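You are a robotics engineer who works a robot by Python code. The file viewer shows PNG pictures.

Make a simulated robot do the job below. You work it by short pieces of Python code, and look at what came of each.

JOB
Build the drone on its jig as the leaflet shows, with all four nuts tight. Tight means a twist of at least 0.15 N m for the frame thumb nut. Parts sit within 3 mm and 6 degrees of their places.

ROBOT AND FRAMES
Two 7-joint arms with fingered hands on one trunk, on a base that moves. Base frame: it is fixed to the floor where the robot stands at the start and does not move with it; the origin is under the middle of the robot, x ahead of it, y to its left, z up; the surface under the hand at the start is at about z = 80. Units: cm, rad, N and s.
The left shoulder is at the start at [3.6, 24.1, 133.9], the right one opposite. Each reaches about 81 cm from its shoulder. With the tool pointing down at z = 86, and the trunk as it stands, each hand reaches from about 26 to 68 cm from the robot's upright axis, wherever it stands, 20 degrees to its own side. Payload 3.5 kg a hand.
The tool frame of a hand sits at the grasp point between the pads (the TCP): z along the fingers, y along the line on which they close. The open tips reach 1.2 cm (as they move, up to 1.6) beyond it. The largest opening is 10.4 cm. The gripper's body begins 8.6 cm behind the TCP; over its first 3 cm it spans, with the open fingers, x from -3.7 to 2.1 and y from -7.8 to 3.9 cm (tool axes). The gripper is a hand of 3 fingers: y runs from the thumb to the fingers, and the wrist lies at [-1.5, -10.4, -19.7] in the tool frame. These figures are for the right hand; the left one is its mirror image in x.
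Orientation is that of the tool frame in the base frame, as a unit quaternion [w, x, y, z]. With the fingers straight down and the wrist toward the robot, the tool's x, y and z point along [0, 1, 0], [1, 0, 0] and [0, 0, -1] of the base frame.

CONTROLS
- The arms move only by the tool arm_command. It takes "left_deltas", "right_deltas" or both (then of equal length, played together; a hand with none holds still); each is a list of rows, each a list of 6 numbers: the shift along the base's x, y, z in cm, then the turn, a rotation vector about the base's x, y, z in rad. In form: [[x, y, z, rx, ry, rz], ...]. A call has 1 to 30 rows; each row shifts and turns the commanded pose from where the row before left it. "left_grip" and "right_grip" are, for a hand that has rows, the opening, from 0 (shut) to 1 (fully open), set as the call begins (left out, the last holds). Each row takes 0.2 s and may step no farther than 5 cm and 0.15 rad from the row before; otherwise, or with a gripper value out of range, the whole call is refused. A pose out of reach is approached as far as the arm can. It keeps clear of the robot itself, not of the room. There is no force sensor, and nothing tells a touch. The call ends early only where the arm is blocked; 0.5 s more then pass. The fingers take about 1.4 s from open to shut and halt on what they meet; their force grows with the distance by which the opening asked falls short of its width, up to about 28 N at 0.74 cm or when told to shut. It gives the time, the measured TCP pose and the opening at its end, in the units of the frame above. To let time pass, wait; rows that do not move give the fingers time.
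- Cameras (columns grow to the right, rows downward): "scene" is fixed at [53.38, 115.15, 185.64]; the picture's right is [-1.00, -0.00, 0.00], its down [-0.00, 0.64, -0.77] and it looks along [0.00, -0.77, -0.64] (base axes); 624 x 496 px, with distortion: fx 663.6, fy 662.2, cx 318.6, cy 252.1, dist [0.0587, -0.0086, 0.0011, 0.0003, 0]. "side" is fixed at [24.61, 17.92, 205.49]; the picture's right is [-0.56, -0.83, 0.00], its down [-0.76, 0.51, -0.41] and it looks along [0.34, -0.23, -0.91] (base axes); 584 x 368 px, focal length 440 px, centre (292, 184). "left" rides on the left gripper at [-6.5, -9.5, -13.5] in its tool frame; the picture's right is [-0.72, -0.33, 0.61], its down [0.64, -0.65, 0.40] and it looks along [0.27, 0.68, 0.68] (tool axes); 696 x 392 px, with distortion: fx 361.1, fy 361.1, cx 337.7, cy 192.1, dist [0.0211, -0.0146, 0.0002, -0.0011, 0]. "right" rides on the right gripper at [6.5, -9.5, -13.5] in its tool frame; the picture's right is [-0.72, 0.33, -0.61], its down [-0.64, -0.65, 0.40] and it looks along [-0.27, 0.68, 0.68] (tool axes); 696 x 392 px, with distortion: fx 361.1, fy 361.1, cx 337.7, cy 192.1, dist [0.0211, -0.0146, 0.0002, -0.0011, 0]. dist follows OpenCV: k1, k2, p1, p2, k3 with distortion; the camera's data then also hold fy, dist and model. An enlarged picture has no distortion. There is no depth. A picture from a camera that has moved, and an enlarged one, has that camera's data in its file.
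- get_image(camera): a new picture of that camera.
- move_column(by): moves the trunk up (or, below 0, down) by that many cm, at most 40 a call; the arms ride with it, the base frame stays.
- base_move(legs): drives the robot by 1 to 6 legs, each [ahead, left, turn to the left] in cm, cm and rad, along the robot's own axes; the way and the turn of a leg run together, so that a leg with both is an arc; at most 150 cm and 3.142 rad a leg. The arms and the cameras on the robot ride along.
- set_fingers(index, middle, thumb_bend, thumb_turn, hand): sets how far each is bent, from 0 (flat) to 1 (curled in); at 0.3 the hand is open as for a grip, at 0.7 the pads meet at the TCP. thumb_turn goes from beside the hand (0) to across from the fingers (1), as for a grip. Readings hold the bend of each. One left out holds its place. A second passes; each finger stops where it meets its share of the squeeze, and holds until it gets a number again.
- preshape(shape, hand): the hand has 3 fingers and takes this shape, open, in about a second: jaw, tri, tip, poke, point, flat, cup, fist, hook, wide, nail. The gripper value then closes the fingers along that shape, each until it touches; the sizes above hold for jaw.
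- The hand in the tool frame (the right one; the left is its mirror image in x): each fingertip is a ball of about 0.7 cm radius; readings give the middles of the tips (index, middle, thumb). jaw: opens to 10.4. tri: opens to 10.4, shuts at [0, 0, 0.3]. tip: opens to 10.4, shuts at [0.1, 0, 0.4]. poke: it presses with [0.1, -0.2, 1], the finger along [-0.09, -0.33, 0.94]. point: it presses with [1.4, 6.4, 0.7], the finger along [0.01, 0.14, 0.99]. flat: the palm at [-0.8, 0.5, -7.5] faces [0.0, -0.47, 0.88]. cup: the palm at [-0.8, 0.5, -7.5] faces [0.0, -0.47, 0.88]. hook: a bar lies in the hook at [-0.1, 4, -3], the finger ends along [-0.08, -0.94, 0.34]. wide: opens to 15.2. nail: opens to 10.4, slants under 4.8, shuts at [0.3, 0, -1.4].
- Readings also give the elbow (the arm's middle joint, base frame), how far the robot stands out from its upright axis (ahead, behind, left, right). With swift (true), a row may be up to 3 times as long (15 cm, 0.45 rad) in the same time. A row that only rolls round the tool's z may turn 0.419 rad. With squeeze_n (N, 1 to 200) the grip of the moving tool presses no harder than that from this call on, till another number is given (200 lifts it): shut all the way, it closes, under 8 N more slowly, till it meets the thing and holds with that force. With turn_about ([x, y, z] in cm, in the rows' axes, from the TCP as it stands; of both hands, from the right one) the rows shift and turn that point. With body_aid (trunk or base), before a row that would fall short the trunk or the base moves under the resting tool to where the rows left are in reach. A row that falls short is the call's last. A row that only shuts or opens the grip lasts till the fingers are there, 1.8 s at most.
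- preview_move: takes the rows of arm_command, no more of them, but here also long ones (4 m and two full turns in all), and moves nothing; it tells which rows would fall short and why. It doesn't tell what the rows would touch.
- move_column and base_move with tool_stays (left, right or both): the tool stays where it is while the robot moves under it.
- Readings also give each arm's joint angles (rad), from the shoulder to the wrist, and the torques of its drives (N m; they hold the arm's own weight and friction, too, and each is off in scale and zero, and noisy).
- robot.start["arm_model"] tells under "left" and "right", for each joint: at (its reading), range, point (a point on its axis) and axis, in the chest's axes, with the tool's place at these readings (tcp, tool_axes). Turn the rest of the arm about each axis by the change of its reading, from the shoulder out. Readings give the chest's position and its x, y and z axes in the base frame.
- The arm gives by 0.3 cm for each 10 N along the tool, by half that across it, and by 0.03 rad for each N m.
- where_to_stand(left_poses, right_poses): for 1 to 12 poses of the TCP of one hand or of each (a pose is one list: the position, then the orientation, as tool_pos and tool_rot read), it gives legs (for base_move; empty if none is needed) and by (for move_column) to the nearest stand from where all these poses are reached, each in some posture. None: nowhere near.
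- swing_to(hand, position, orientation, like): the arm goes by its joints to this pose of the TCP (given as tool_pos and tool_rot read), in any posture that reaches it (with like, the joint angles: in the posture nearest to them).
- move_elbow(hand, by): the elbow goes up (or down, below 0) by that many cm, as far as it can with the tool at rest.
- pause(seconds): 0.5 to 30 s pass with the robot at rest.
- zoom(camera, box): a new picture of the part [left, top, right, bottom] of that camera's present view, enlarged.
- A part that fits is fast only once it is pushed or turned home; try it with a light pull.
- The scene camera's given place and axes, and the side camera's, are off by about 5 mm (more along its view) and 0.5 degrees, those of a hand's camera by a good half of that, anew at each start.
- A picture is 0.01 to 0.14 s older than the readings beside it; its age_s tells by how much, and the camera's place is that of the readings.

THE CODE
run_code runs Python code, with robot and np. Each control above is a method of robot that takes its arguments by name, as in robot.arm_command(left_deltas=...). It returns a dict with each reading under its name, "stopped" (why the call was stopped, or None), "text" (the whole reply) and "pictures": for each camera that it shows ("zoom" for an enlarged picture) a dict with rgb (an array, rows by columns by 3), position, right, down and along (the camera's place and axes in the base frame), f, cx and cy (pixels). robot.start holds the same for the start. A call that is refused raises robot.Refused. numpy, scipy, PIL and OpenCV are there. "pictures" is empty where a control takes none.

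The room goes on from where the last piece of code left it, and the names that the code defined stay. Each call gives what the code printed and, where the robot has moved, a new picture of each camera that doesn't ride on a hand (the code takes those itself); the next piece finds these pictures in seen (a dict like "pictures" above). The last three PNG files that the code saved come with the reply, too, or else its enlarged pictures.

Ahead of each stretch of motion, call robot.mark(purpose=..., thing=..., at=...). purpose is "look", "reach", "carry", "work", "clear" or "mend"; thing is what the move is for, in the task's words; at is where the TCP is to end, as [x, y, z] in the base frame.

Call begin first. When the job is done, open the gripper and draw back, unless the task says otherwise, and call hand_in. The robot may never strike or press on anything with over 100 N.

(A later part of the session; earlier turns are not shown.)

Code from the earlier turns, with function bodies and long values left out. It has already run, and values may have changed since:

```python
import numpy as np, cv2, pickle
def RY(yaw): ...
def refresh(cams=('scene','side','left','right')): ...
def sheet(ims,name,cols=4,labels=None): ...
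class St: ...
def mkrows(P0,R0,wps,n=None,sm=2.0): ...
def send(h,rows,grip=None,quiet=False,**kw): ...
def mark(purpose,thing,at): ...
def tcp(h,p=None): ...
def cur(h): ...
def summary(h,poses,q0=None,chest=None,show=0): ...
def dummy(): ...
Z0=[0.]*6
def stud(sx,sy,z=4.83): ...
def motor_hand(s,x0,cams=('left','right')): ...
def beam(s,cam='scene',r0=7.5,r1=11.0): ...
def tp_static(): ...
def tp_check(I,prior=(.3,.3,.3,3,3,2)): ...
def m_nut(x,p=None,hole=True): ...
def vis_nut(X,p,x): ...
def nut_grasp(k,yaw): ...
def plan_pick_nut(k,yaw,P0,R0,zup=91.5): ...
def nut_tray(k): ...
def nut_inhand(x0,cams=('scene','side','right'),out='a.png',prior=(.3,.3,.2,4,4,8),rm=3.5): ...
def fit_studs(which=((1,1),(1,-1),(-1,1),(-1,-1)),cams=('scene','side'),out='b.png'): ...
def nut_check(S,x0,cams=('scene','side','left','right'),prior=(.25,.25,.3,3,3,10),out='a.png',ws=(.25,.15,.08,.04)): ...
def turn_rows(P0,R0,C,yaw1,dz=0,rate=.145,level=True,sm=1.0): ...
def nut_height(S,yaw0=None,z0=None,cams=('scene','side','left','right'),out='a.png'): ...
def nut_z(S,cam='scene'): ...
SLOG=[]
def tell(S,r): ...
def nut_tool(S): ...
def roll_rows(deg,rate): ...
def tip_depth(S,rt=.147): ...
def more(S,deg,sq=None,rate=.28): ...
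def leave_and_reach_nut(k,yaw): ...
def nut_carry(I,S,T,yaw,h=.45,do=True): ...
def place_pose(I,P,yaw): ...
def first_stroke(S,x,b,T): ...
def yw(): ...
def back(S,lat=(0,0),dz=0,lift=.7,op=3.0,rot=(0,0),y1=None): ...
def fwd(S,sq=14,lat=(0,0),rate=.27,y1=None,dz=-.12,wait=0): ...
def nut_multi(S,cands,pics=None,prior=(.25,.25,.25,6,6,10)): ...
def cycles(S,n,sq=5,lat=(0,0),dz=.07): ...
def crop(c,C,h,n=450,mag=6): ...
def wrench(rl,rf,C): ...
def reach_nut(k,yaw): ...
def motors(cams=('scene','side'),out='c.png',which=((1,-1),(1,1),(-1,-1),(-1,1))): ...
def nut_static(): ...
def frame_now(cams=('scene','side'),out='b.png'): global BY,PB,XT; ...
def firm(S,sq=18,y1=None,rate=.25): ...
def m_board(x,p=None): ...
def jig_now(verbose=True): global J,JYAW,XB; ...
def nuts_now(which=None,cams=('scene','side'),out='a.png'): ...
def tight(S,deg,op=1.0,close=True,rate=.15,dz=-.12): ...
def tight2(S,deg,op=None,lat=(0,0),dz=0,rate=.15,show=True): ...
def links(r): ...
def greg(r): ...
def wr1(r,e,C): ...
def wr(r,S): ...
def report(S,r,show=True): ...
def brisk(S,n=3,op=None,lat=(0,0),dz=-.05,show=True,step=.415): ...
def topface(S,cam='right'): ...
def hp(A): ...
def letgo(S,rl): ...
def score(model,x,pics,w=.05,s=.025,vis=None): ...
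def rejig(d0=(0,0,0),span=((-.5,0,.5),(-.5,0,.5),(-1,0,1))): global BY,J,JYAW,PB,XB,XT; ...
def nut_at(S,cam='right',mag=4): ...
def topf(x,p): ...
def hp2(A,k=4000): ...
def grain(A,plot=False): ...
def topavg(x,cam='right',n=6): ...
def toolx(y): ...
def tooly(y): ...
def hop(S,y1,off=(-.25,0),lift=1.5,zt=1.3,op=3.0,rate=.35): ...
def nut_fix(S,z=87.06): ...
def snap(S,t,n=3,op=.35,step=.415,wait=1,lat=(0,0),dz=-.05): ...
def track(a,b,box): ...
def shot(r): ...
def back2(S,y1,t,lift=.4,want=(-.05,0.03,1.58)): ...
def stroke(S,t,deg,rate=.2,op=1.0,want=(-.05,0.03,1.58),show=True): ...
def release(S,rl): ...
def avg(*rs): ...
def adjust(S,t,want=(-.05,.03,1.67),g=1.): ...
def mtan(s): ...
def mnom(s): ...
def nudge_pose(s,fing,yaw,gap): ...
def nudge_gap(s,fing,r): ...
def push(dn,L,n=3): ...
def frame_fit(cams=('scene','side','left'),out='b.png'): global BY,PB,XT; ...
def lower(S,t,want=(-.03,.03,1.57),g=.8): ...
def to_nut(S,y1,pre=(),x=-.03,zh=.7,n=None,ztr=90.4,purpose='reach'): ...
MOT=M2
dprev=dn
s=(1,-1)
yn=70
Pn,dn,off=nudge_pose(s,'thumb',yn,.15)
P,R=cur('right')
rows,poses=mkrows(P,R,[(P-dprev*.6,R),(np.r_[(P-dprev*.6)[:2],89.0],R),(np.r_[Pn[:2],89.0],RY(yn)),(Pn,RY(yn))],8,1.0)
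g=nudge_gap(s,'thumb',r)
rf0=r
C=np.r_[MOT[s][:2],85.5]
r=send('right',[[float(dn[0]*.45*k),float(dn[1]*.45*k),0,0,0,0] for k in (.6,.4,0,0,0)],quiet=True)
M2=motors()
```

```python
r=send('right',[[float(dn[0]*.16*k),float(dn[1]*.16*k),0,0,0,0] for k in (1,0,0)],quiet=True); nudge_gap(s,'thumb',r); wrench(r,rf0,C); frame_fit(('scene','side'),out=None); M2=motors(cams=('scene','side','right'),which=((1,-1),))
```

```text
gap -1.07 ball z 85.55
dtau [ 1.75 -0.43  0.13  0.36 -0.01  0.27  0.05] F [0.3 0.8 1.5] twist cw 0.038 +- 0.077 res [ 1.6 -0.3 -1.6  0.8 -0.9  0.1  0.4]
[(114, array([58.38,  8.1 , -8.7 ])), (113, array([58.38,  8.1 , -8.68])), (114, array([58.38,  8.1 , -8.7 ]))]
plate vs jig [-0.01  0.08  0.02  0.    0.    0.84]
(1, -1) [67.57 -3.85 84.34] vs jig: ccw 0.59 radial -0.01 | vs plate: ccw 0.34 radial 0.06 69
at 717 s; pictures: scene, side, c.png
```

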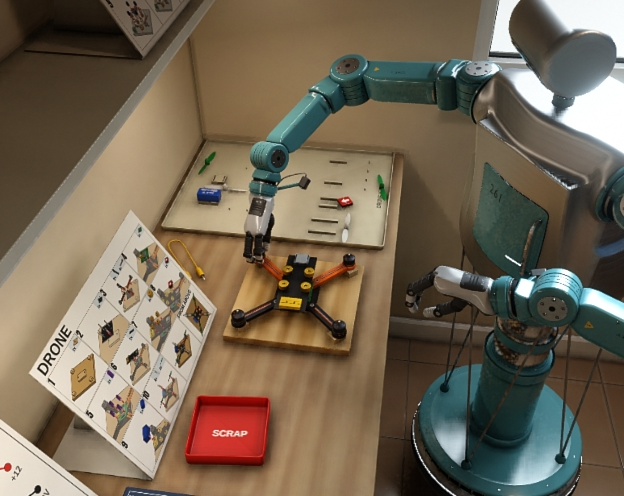

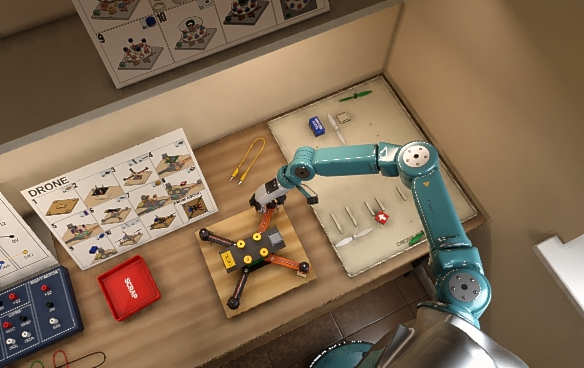

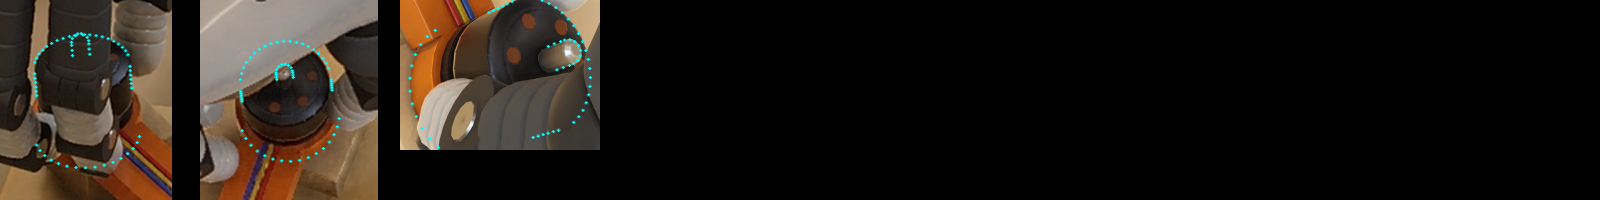

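```python
MOT.update(M2); s=(1,-1); yn=36; P,R=cur('right'); Pg=np.r_[MOT[s][:2],85.9]+.1*toolx(yn)
rows,poses=mkrows(P,R,[(P-dn*.3,R),(Pg,RY(yn))],6,1.0); sm_=summary('right',poses)
mark('mend','orange arm',list(Pg))
r=send('right',rows,grip=4.2/10.4,quiet=True); T=tcp('right'); print((T[1].T@(np.r_[MOT[s][:2],85.5]-T[0])).round(2)); M2=motors(cams=('scene','side','right'),which=((1,-1),)); refresh(); sheet([crop('scene',C,5,450),crop('side',C,5,450),crop('right',C,5,450)],'a.png',4)
```

```text
minElbZ 116 roomElb 26.4 roomWr 19.6 chest 33.4 jm [1.4 1.4 0.7 0.9 1.1 1.4 2.3] err 0.000 maxstep 0.30 end [ 1.58  1.03 -1.88  1.63  1.01 -0.62  0.75] [ 45. -32. 117.]
[-0.28  0.09  0.37]
(1, -1) [67.53 -3.82 84.33] vs jig: ccw 0.58 radial -0.05 | vs plate: ccw 0.32 radial 0.02 96
at 718 s; pictures: scene, side, c.png, a.png
```

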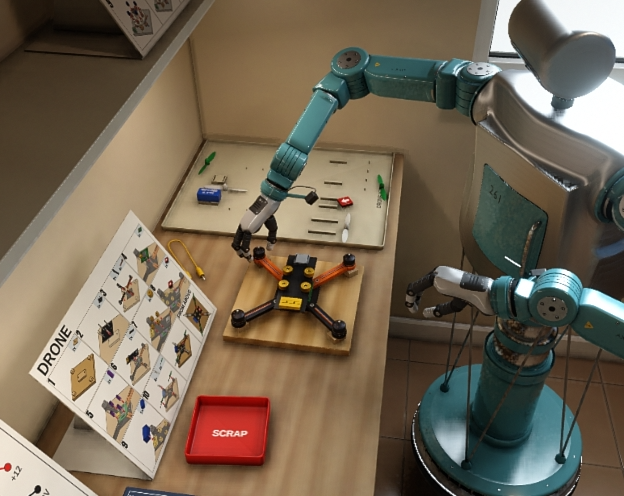

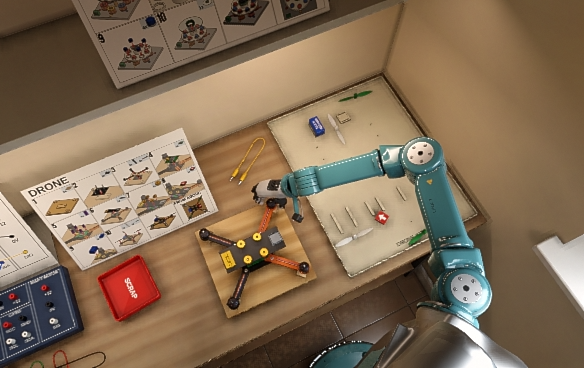

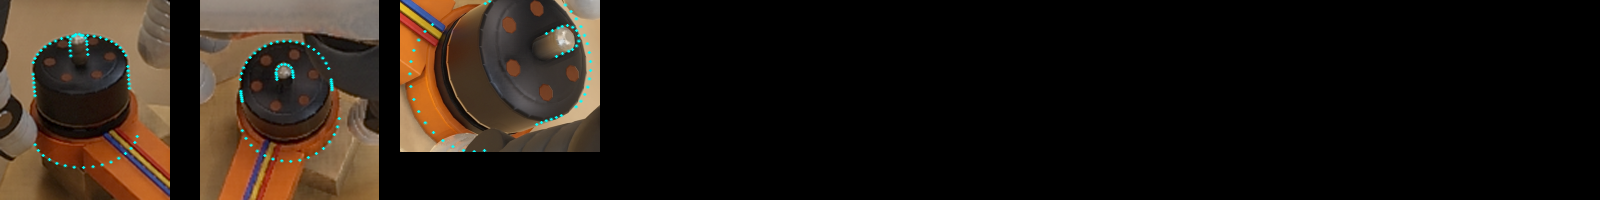

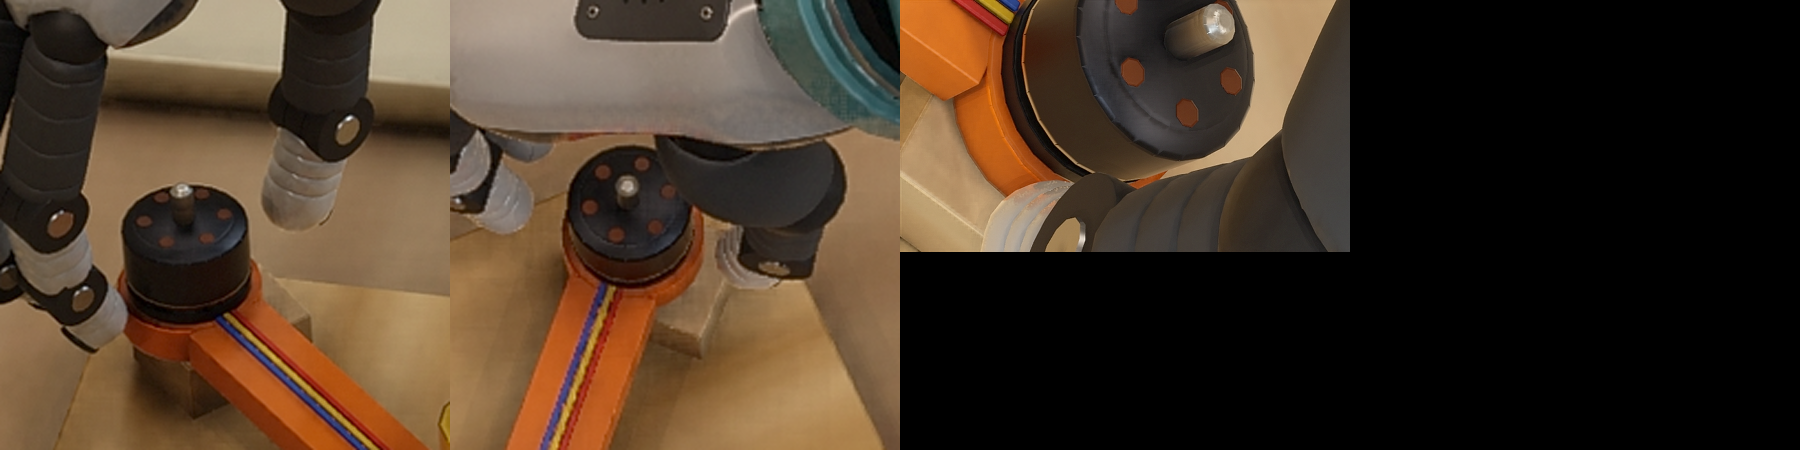

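```python
def mreport(s):
    frame_fit(('scene','side'),out=None); M=motors(cams=('scene','side','right'),which=(s,)); return (M[s]-mnom(s))@mtan(s)
l=-.15*toolx(yn)+.05*tooly(yn); tg=mtan(s)
r=send('right',[[float(l[0]),float(l[1]),0,0,0,0],Z0,Z0,Z0,Z0]+[[float(-tg[0]*k),float(-tg[1]*k),0,0,0,0] for k in(.2,.12)],grip=0,squeeze_n=5,quiet=True); print(r['right_width'],r['right_fingertips']); off=mreport(s)
```

```text
1.94 [[0.69, 1.69, 0.41], [-1.11, 1.39, 0.36], [-0.06, -2.19, 0.32]]
[(109, array([58.32,  8.04, -9.53])), (108, array([58.32,  8.04, -9.54])), (110, array([58.32,  8.04, -9.51]))]
plate vs jig [-0.07  0.02  0.02  0.    0.    0.03]
(1, -1) [67.26 -3.97 84.39] vs jig: ccw 0.27 radial -0.09 | vs plate: ccw 0.31 radial -0.03 95
at 720 s; pictures: scene, side, c.png
```

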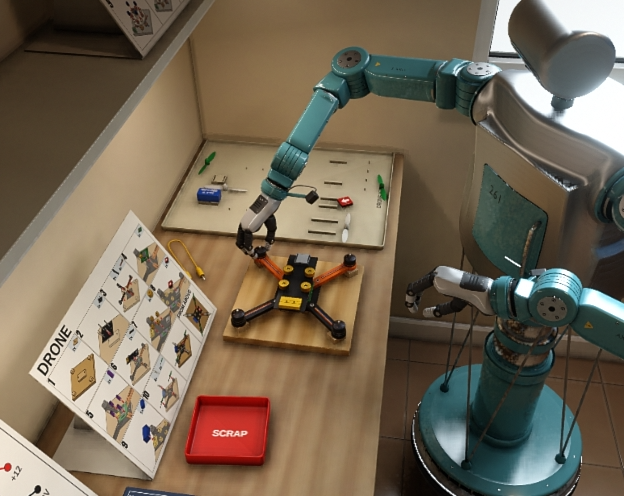

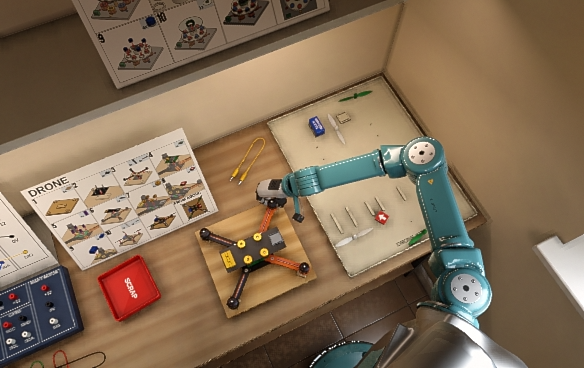

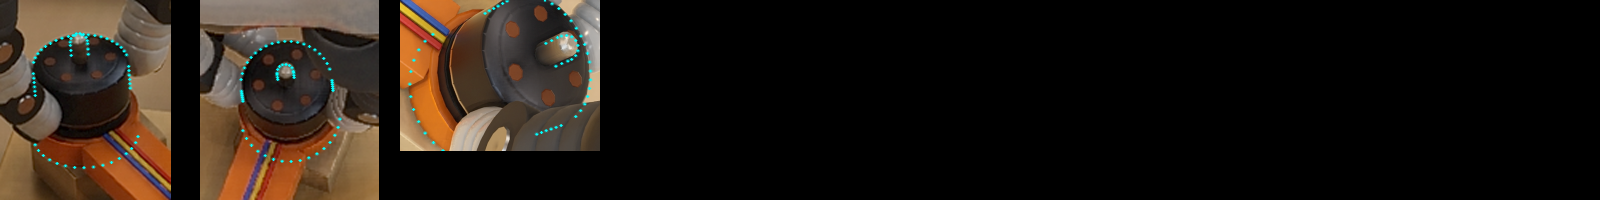

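```python
def slide(s,L,n=2,hold=1):
    tg=mtan(s); return send('right',[[float(tg[0]*L*k),float(tg[1]*L*k),0,0,0,0] for k in({1:[1],2:[.6,.4],3:[.4,.4,.2]}[n]+[0]*hold)],quiet=True)
r=slide(s,-.52,3); off=mreport(s); wr(r,(1,-1))
```

```text
[(112, array([ 58.36,   7.99, -10.29])), (114, array([ 58.36,   7.98, -10.28])), (111, array([ 58.36,   7.98, -10.28]))]
plate vs jig [-0.03 -0.03  0.02  0.    0.   -0.74]
(1, -1) [66.98 -4.35 84.34] vs jig: ccw -0.18 radial 0.06 | vs plate: ccw 0.05 radial 0.05 101
   Ftool [-0.3 -2.8 -0.8] cw 0.32+-0.09
at 721 s; pictures: scene, side, c.png
```

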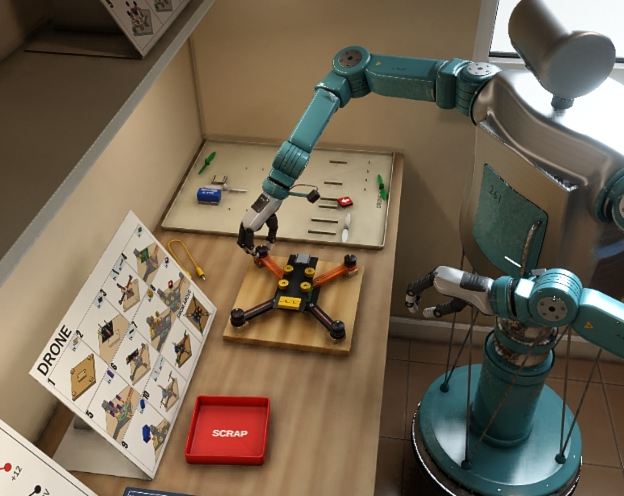

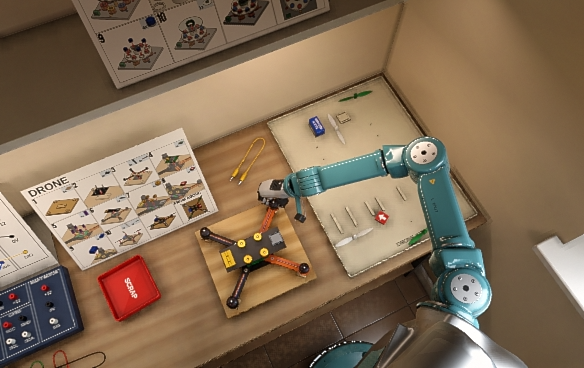

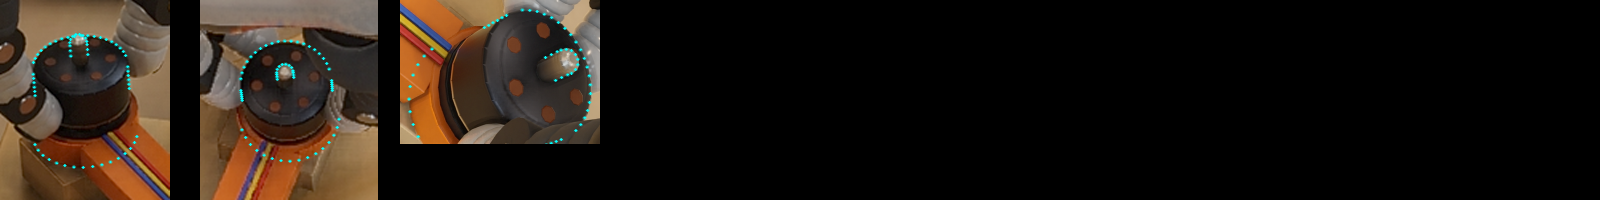

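```python
r=send('right',[Z0],grip=3.6/10.4,quiet=True)
S=(-1,-1); r=to_nut(S,50,x=.03,purpose='mend',n=9); frame_fit(('scene','side'),out=None); MOT=motors(); t,x,p=nut_fix(S)
```

```text
minElbZ 117 roomElb 24.9 roomWr 20.9 chest 26.1 jm [1.3 1.3 0.7 0.5 1.8 1.2 2.1] err 0.000 maxstep 0.06 end [ 1.62  0.94 -1.84  2.02  0.84 -0.84  0.95] [ 47. -29. 117.]
9 [[67.1, -4.3, 87.1], [67.0, -4.3, 89.7], [65.6, -3.0, 90.4], [63.6, -1.2, 90.4], [61.7, 0.5, 90.4], [59.7, 2.3, 90.4], [57.7, 4.1, 90.4], [56.0, 5.7, 90.2], [55.6, 6.0, 89.3]]
t 724.5 tcp-stud [0.04 0.35 2.17] ang [ 0.1 -0.3 49.7] w 3.21 elb 117 q6 -0.85 tq [-0.33, 0.51, 0.08] 
[(83, array([ 58.36,   7.98, -10.3 ])), (83, array([ 58.36,   7.98, -10.24])), (85, array([ 58.36,   7.98, -10.26]))]
plate vs jig [-0.03 -0.04  0.02  0.    0.   -0.72]
(1, -1) [66.98 -4.29 84.36] vs jig: ccw -0.14 radial 0.00 | vs plate: ccw 0.09 radial -0.01 87
(1, 1) [70.7  16.59 84.35] vs jig: ccw -0.16 radial -0.00 | vs plate: ccw 0.05 radial 0.04 91
(-1, -1) [46.32 -0.89 84.34] vs jig: ccw 0.25 radial -0.00 | vs plate: ccw 0.43 radial -0.04 82
(-1, 1) [49.69 20.25 84.34] vs jig: ccw -0.01 radial 0.01 | vs plate: ccw 0.14 radial 0.03 84
(-1, -1) right xyz [55.52  6.19 87.08] faces world 6.6 [(33, np.float64(6.6)), (32, np.float64(6.7)), (21, np.float64(12.8))]
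   in tool [-0.08 -0.22  2.21]  by stud [-0.2  -0.31  2.21]
at 724 s; pictures: scene, side, c.png
```

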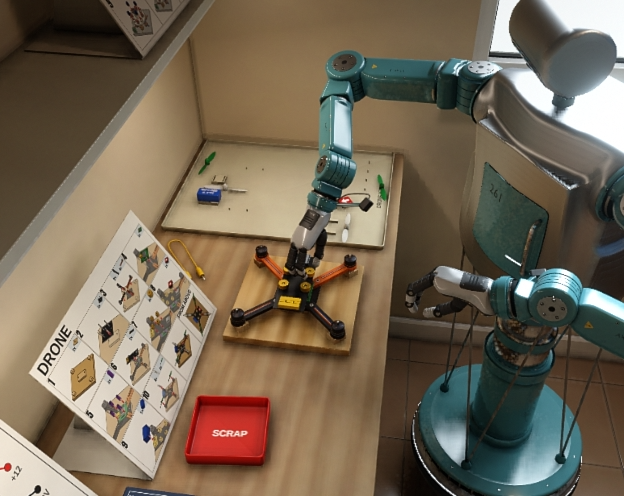

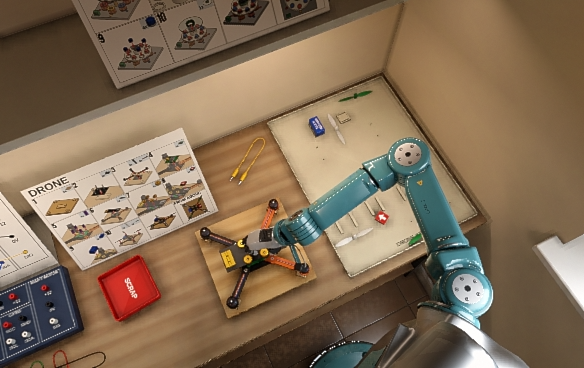

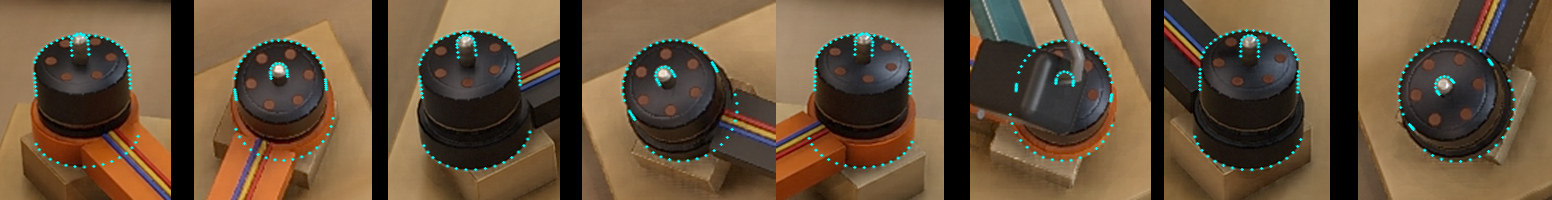

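```python
t=lower(S,t,want=(.02,.02,1.6),g=.85); dummy()
```

```text
t 725.3 tcp-stud [-0.05 -0.04  1.66] ang [ 0.  -0.2 49.6] w 3.21 elb 117 q6 -0.84 tq [-0.36, 0.4, 0.07] 
(-1, -1) right xyz [55.49  6.02 87.19] faces world 6.8 [(38, np.float64(6.8)), (37, np.float64(6.8)), (25, np.float64(13.2))]
   in tool [-0.03  0.07  1.7 ]  by stud [-0.01  0.06  1.7 ]
at 725 s; pictures: scene, side, z.png
```

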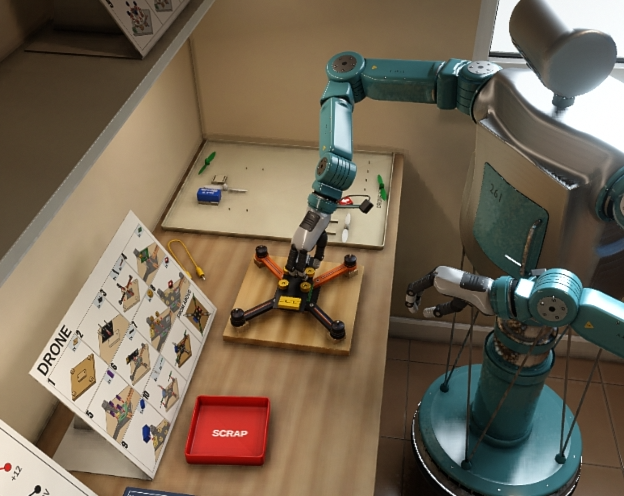

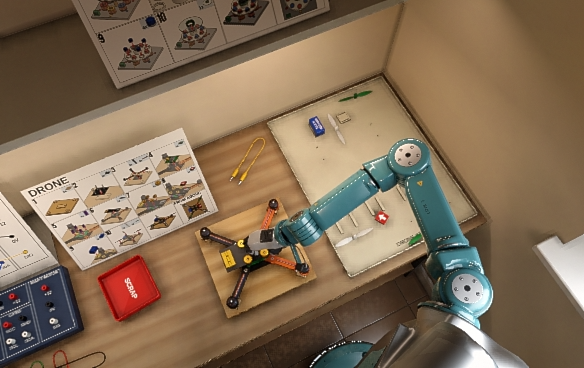

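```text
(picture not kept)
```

```python
rl=stroke(S,t,-80,rate=.24,op=1.1,want=(-.01,.04,1.58),show=False); t=release(S,rl); frame_fit(('scene','side'),out=None); MOT=motors()
```

```text
t 727.7 tcp-stud [-0.16 -0.27  1.59] ang [  0.4   0.4 129.8] w 1.57 elb 116 q6 -1.14 tq [0.57, 0.03, 0.06] 
   tips [[0.61, 1.39, 0.46], [-1.07, 1.3, 0.37], [-0.17, -1.55, 0.22]]
   Ftool [ 0.1 -0.2 -1.6] cw -0.05+-0.06
   in tool [-0.23  0.06  1.56] faces: world 19.7 hand 9.9 [23, 23, 24]
   tip depth 0.288 (far edge -0.110, width 0.28, side -0.01)
dtau [ 1.11 -0.42  0.28  0.29 -0.05  0.01  0.06] F [0.1 0.  1.3] twist cw 0.027 +- 0.073 res [ 1.1 -0.9 -0.3  1.  -1.1 -0.1  0.5]
   Ftool [ 0.1  0.  -0.4] cw -0.08+-0.06
(-1, -1) right xyz [55.43  5.98 86.99] faces world 20.4 [(41, np.float64(20.3)), (41, np.float64(19.9)), (41, np.float64(20.4))]
   in tool [-0.17 -0.    1.5 ]  by stud [-0.37  0.    1.5 ]
[(89, array([58.41,  7.98, -9.46])), (87, array([58.41,  7.98, -9.43])), (89, array([58.41,  7.98, -9.43]))]
plate vs jig [ 0.02 -0.03  0.02  0.    0.    0.11]
(1, -1) [67.15 -4.21 84.36] vs jig: ccw 0.05 radial 0.04 | vs plate: ccw 0.03 radial 0.00 59
(1, 1) [70.65 16.71 84.35] vs jig: ccw -0.03 radial 0.03 | vs plate: ccw -0.02 radial 0.04 90
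(-1, -1) [46.46 -1.03 84.34] vs jig: ccw 0.45 radial -0.04 | vs plate: ccw 0.38 radial -0.05 96
(-1, 1) [49.6  20.15 84.34] vs jig: ccw 0.12 radial -0.02 | vs plate: ccw 0.09 radial 0.02 89
at 729 s; pictures: scene, side, c.png
```

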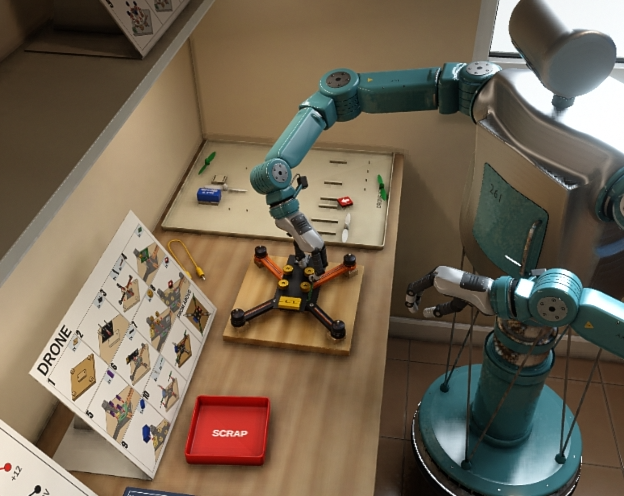

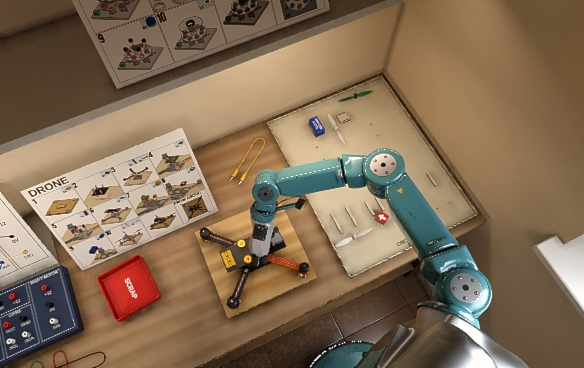

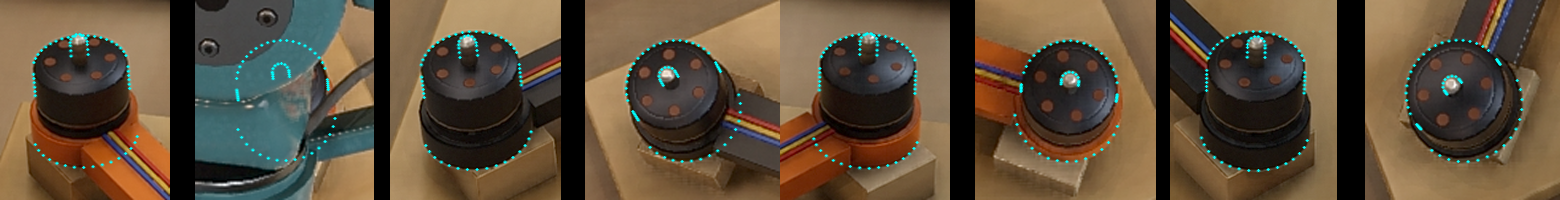

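```python
s=(-1,-1); yn=126; P,R=cur('right'); Pg=np.r_[MOT[s][:2],85.9]+.05*toolx(yn)
rows,poses=mkrows(P,R,[(P+[0,0,1.8],R),(np.r_[Pg[:2],90.2],RY(yn)),(np.r_[Pg[:2],88.],RY(yn)),(Pg,RY(yn))],10,1.0); sm_=summary('right',poses); print(np.array([p for p,_ in poses]).round(1).tolist())
assert sm_[:,10].max()<.02
mark('mend','orange arm',list(Pg))
r=send('right',rows[:2],quiet=True) if 0 else None
r=send('right',rows,grip=3.9/10.4,quiet=True); T=tcp('right'); tt=T[1].T@(np.r_[MOT[s][:2],85.5]-T[0]); print(tt.round(2)); M2=motors(cams=('scene','side','right'),which=(s,)); C=np.r_[MOT[s][:2],85.5]; refresh(); sheet([crop('scene',C,5,450),crop('side',C,5,450),crop('right',C,5,450)],'a.png',4)
```

```text
minElbZ 116 roomElb 24.9 roomWr 19.6 chest 29.9 jm [1.4 1.1 0.8 0.6 0.7 0.9 1.6] err 0.000 maxstep 0.11 end [ 1.5   1.06 -1.8   1.9   1.98 -0.88 -1.21] [ 45. -33. 116.]
[[55.3, 5.8, 89.5], [54.4, 5.1, 90.3], [52.9, 4.0, 90.3], [51.4, 2.8, 90.3], [49.9, 1.6, 90.3], [48.4, 0.4, 90.2], [46.9, -0.7, 90.1], [46.4, -1.1, 88.8], [46.4, -1.1, 86.9], [46.4, -1.1, 85.9]]
[0.31 0.17 0.38]
(-1, -1) [46.51 -0.99 84.38] vs jig: ccw 0.45 radial -0.10 | vs plate: ccw 0.38 radial -0.10 65
at 731 s; pictures: scene, side, c.png, a.png
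```

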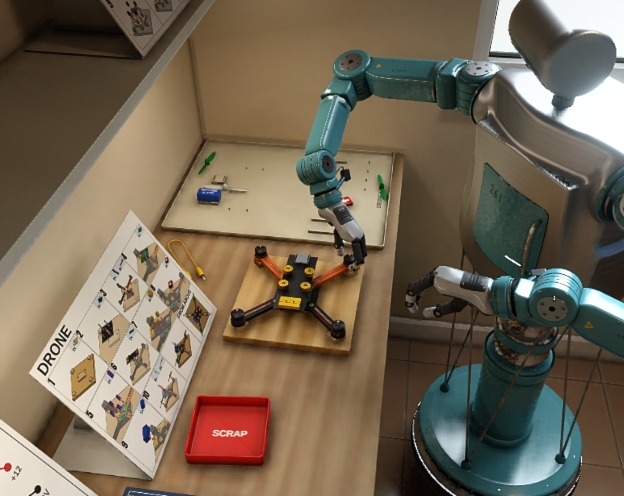

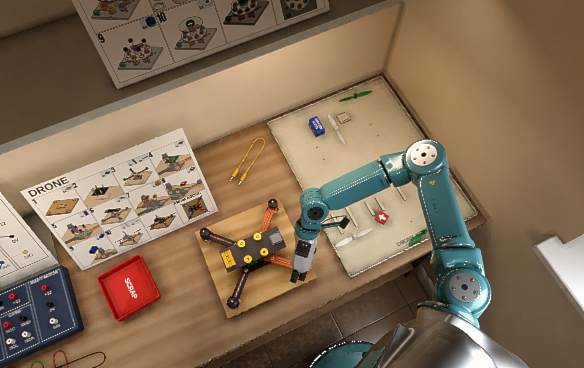

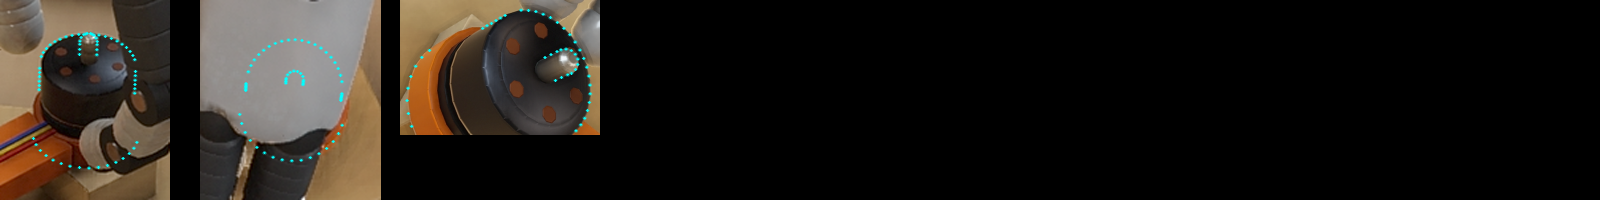

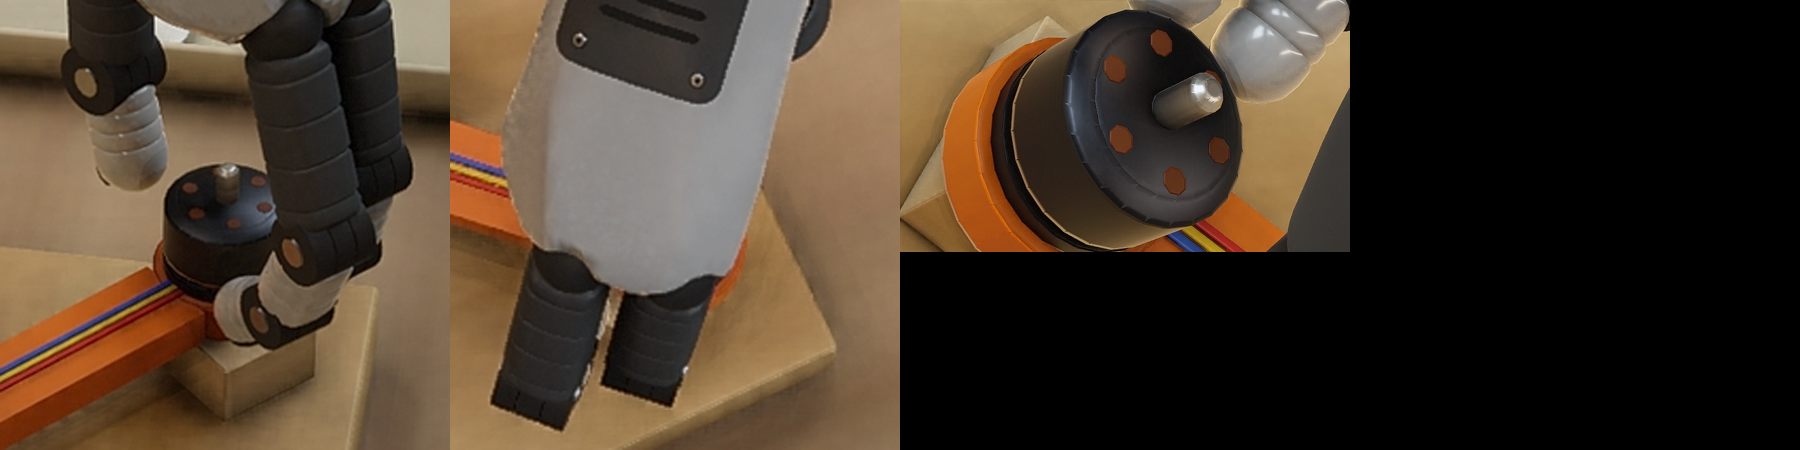

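```python
l=.27*toolx(yn)+.12*tooly(yn); tg=mtan(s)
r=send('right',[[float(l[0]),float(l[1]),0,0,0,0],Z0,Z0,Z0,Z0]+[[float(-tg[0]*k),float(-tg[1]*k),0,0,0,0] for k in(.25,.22,.13,0)],grip=0,squeeze_n=5,quiet=True); print(r['right_width'],r['right_fingertips']); off=mreport(s); wr(r,(-1,-1))
```

```text
1.99 [[0.56, 1.72, 0.38], [-1.12, 1.48, 0.4], [0.01, -2.13, 0.29]]
[(107, array([58.35,  8.02, -9.9 ])), (108, array([58.35,  8.02, -9.87])), (108, array([58.35,  8.02, -9.88]))]
plate vs jig [-0.04  0.    0.02  0.    0.   -0.34]
(-1, -1) [46.12 -0.72 84.28] vs jig: ccw 0.00 radial 0.06 | vs plate: ccw 0.11 radial 0.03 78
   Ftool [ 0.2  0.5 -0.1] cw 0.04+-0.07
at 733 s; pictures: scene, side, c.png
```

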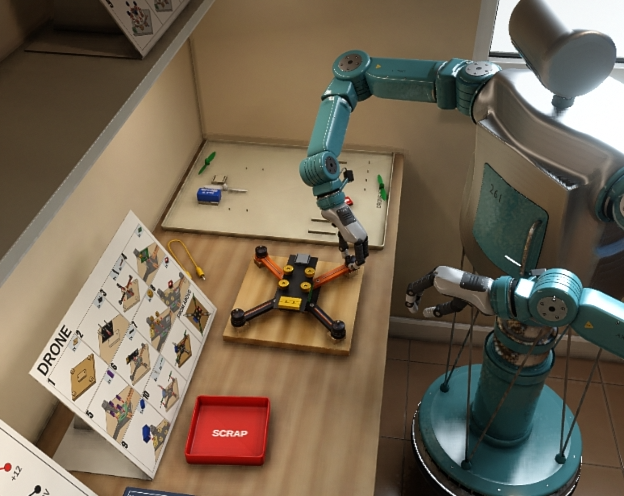

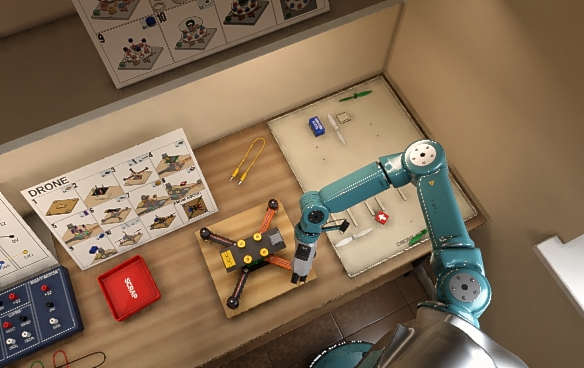

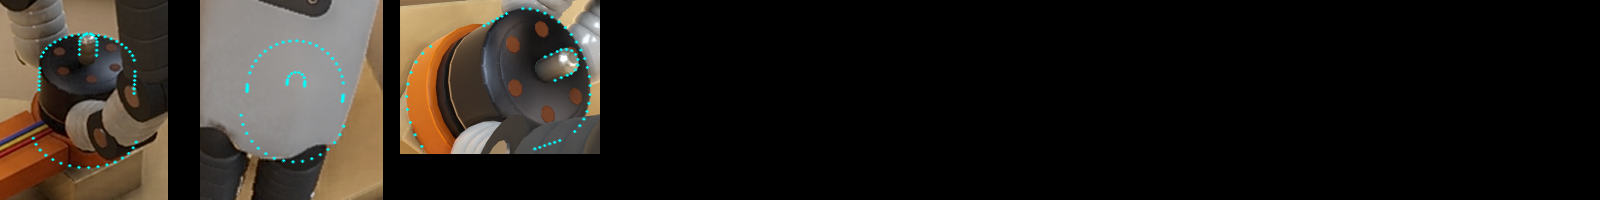

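```python
M2=motors(cams=('scene',))
```

```text
(1, -1) [67.04 -4.22 84.35] vs jig: ccw -0.06 radial -0.02 | vs plate: ccw 0.06 radial 0.01 46
(1, 1) [70.64 16.68 84.33] vs jig: ccw -0.05 radial -0.00 | vs plate: ccw 0.01 radial 0.03 53
(-1, -1) [46.14 -0.63 84.36] vs jig: ccw -0.06 radial -0.01 | vs plate: ccw 0.05 radial -0.04 39
(-1, 1) [49.58 20.21 84.34] vs jig: ccw 0.10 radial 0.04 | vs plate: ccw 0.16 radial 0.02 43
at 733 s; pictures: c.png
```

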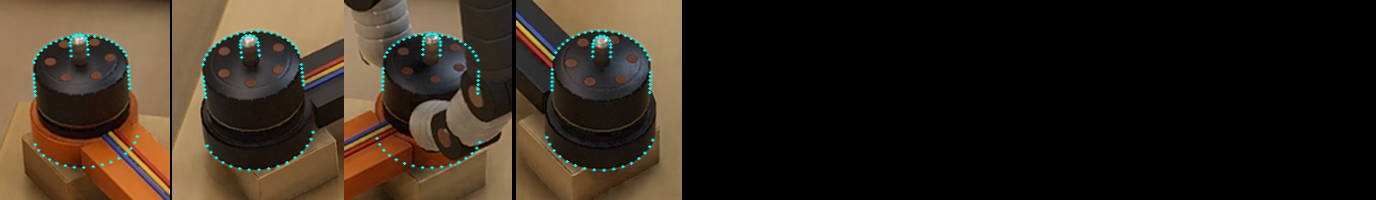

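```python
r=send('right',[Z0],grip=3.6/10.4,quiet=True)
S=(-1,-1); P,R=cur('right'); y1=186; Pt=np.r_[stud(*S)[:2],87.06+1.58]+.03*toolx(y1)
rows,poses=mkrows(P,R,[(np.r_[P[:2],90.4],RY(135)),(np.r_[Pt[:2],90.4],RY(y1-4)),(Pt+[0,0,.7],RY(y1))],11,1.0); sm_=summary('right',poses); print(np.array([p for p,_ in poses]).round(1).tolist(),np.abs(np.array(rows)[:,3:]).max())
assert sm_[:,10].max()<.02 and np.abs(np.array(rows)[:,3:]).max()<.15
mark('reach','frame thumb nut',list(Pt))
r=send('right',rows,quiet=True,grip=3.0/10.4); tell(S,r); frame_fit(('scene','side'),out=None); MOT=motors(); t,x,p=nut_fix(S)
```

```text
minElbZ 116 roomElb 25.8 roomWr 21.2 chest 25.7 jm [1.4 0.8 0.8 0.6 0.7 0.3 0.7] err 0.000 maxstep 0.14 end [ 1.57  0.36 -1.73  0.92  2.09 -1.75 -2.27] [ 49. -13. 116.]
[[46.0, -0.6, 87.4], [46.2, -0.5, 90.0], [47.3, 0.2, 90.4], [48.5, 1.1, 90.4], [49.7, 1.9, 90.4], [50.9, 2.8, 90.4], [52.1, 3.6, 90.4], [53.3, 4.5, 90.4], [54.6, 5.3, 90.4], [55.5, 6.0, 90.0], [55.6, 6.0, 89.3]] 0.1046535076974323
t 737.4 tcp-stud [-0.07  0.05  2.36] ang [  -0.2    0.4 -174. ] w 3.03 elb 115 q6 -1.77 tq [0.55, -0.49, 0.01] 
[(89, array([58.36,  8.01, -9.92])), (92, array([58.36,  8.02, -9.9 ])), (92, array([58.36,  8.02, -9.81]))]
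plate vs jig [-0.03 -0.    0.02  0.    0.   -0.36]
(1, -1) [67.03 -4.21 84.35] vs jig: ccw -0.06 radial -0.02 | vs plate: ccw 0.07 radial -0.01 50
(1, 1) [70.64 16.69 84.35] vs jig: ccw -0.04 radial 0.01 | vs plate: ccw 0.04 radial 0.04 90
(-1, -1) [46.15 -0.67 84.33] vs jig: ccw -0.03 radial 0.01 | vs plate: ccw 0.08 radial -0.02 94
(-1, 1) [49.58 20.22 84.34] vs jig: ccw 0.10 radial 0.05 | vs plate: ccw 0.16 radial 0.03 87
(-1, -1) right xyz [55.57  6.09 87.01] faces world 20.1 [(34, np.float64(20.4)), (33, np.float64(20.1)), (34, np.float64(20.1))]
   in tool [ 0.05 -0.11  2.39]  by stud [ 0.05 -0.08  2.39]
at 737 s; pictures: scene, side, c.png
```

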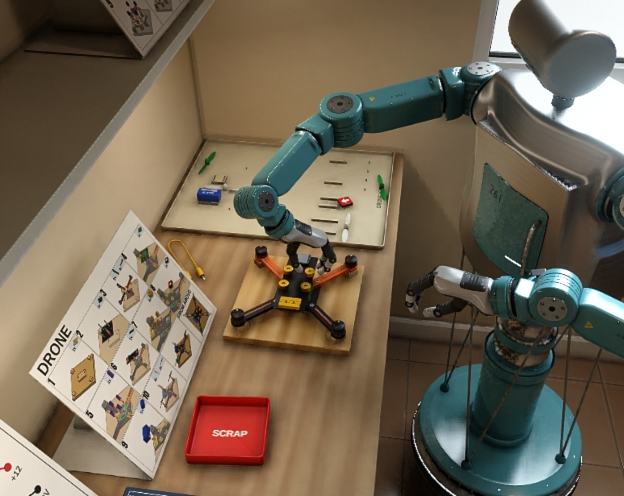

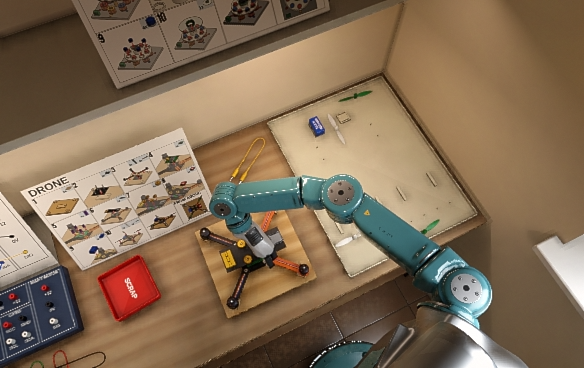

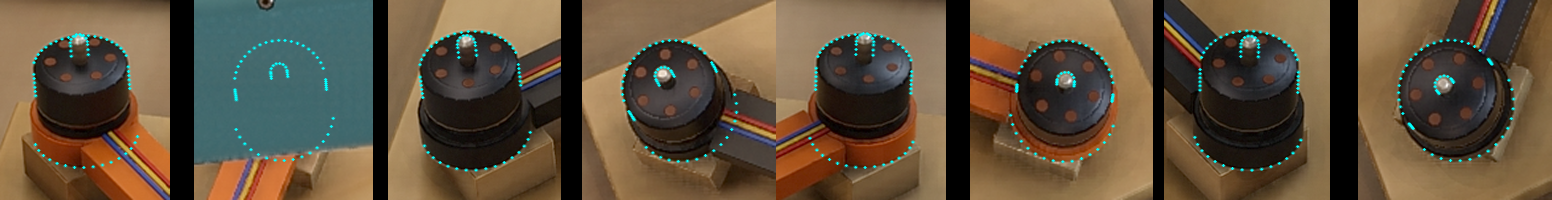

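```python
t=lower(S,t,want=(-.03,.03,1.62),g=.85); wr(St.r,S); dummy()
```

```text
t 738.0 tcp-stud [ 0.09 -0.04  1.65] ang [  -0.4    0.4 -174. ] w 3.03 elb 115 q6 -1.76 tq [0.35, -0.36, 0.05] 
(-1, -1) right xyz [55.54  6.1  87.14] faces world 19.8 [(39, np.float64(19.8)), (39, np.float64(19.8)), (39, np.float64(19.8))]
   in tool [-0.13  0.17  1.69]  by stud [-0.06  0.07  1.69]
   Ftool [-0.1 -0.5 -0.6] cw -0.00+-0.06
at 738 s; pictures: scene, side, z.png
```

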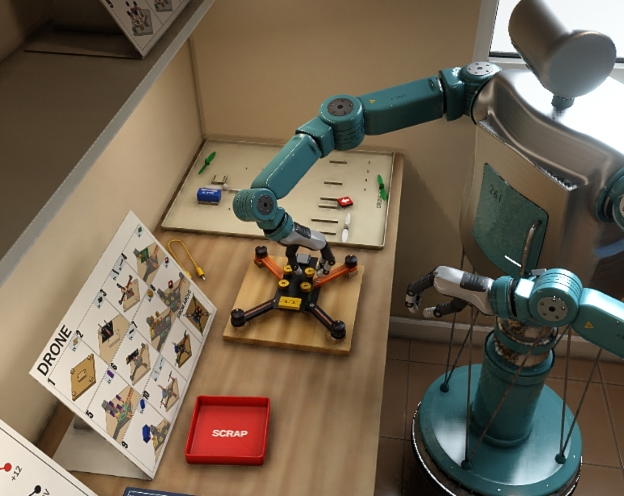

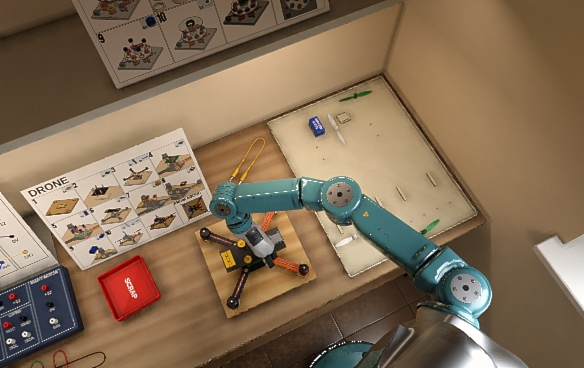

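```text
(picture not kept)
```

```python
mark('work','frame thumb nut',list(np.r_[stud(*S)[:2],88.63]))
def seg(S,deg,rate=.17,lat=(0,0),dz=0,show=False):
    rows=roll_rows(-deg,rate); P,R=cur('right'); l=R@np.r_[lat,0]
    for r_ in rows: r_[0]=float(l[0]/len(rows)); r_[1]=float(l[1]/len(rows)); r_[2]=float(dz/len(rows))
    r=send('right',rows,quiet=True); SLOG.append(('shut',S,r)); report(S,r,show); return r
rl=stroke(S,t,110,rate=.24,op=1.0,want=(-.06,.09,1.6))
```

```text
t 741.0 tcp-stud [-0.03  0.05  1.4 ] ang [ 0.3 -0.  76.1] w 1.58 elb 120 q6 -0.49 tq [0.36, 1.06, 0.18] 
   tips [[0.64, 1.45, 0.47], [-1.1, 1.12, 0.24], [-0.13, -1.41, 0.13]]
   Ftool [ 1.5  1.6 -0.6] cw 0.06+-0.07
   in tool [-0.07  0.27  1.74] faces: world 16.7 hand 0.6 [21, 23, 24]
   tip depth 0.208 (far edge -0.036, width 0.30, side -0.04)
at 741 s; pictures: scene, side, a.png
```

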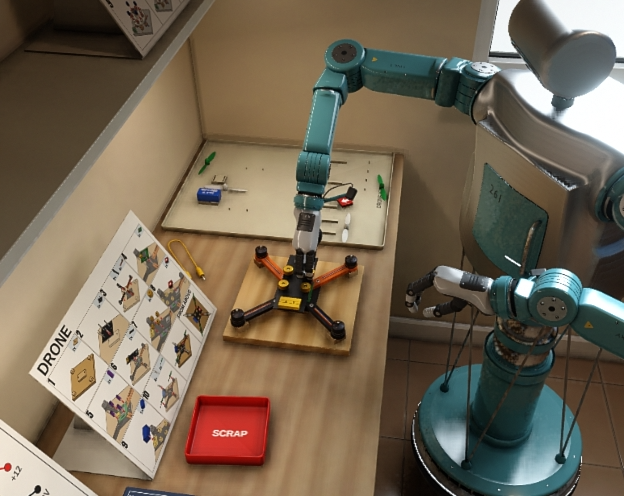

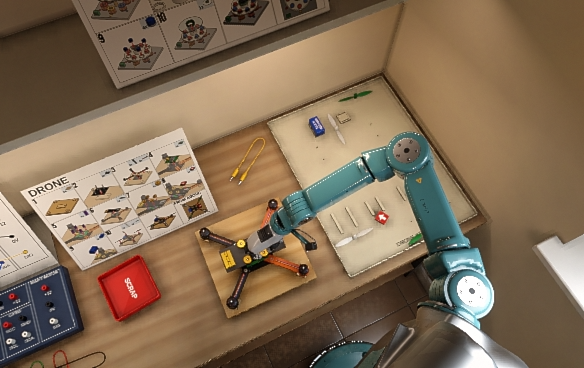

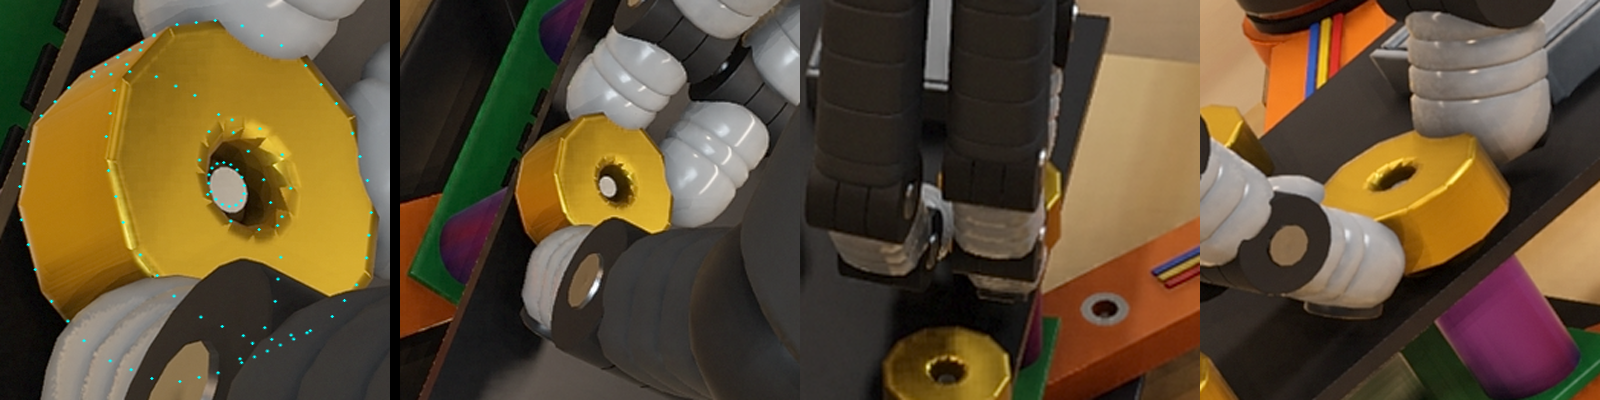

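```python
def healthy(r): return abs(r['right_fingertips'][2][0])<.38 and r['right_width']>1.15
rl=seg(S,45,.2)
if healthy(rl): rl=seg(S,38,.18,show=True)
```

```text
t 742.5 tcp-stud [-0.07  0.07  1.42] ang [ 0.5 -0.4 31.1] w 1.47 elb 117 q6 -1.08 tq [-0.85, 1.01, 0.35] 
   tips [[0.45, 1.46, 0.3], [-1.13, 1.01, 0.32], [-0.13, -1.41, 0.13]]
   Ftool [ 4.   3.1 -0.1] cw 0.11+-0.06
   in tool [-0.02  0.16  1.61] faces: world 7.9 hand 6.7 [21, 22, 19]
   tip depth 0.218 (far edge -0.045, width 0.31, side -0.03)
t 743.9 tcp-stud [0.02 0.09 1.49] ang [ 0.5 -0.5 -6.5] w 1.46 elb 115 q6 -1.61 tq [-1.1, 0.11, 0.32] 
   tips [[0.48, 1.5, 0.4], [-1.13, 1.01, 0.32], [-0.13, -1.41, 0.13]]
   Ftool [2.9 2.  0.1] cw 0.18+-0.06
   in tool [-0.09  0.25  1.76] faces: world 25.7 hand 2.3 [18, 17, 19]
   tip depth 0.197 (far edge -0.025, width 0.32, side -0.04)
at 744 s; pictures: scene, side, a.png
```

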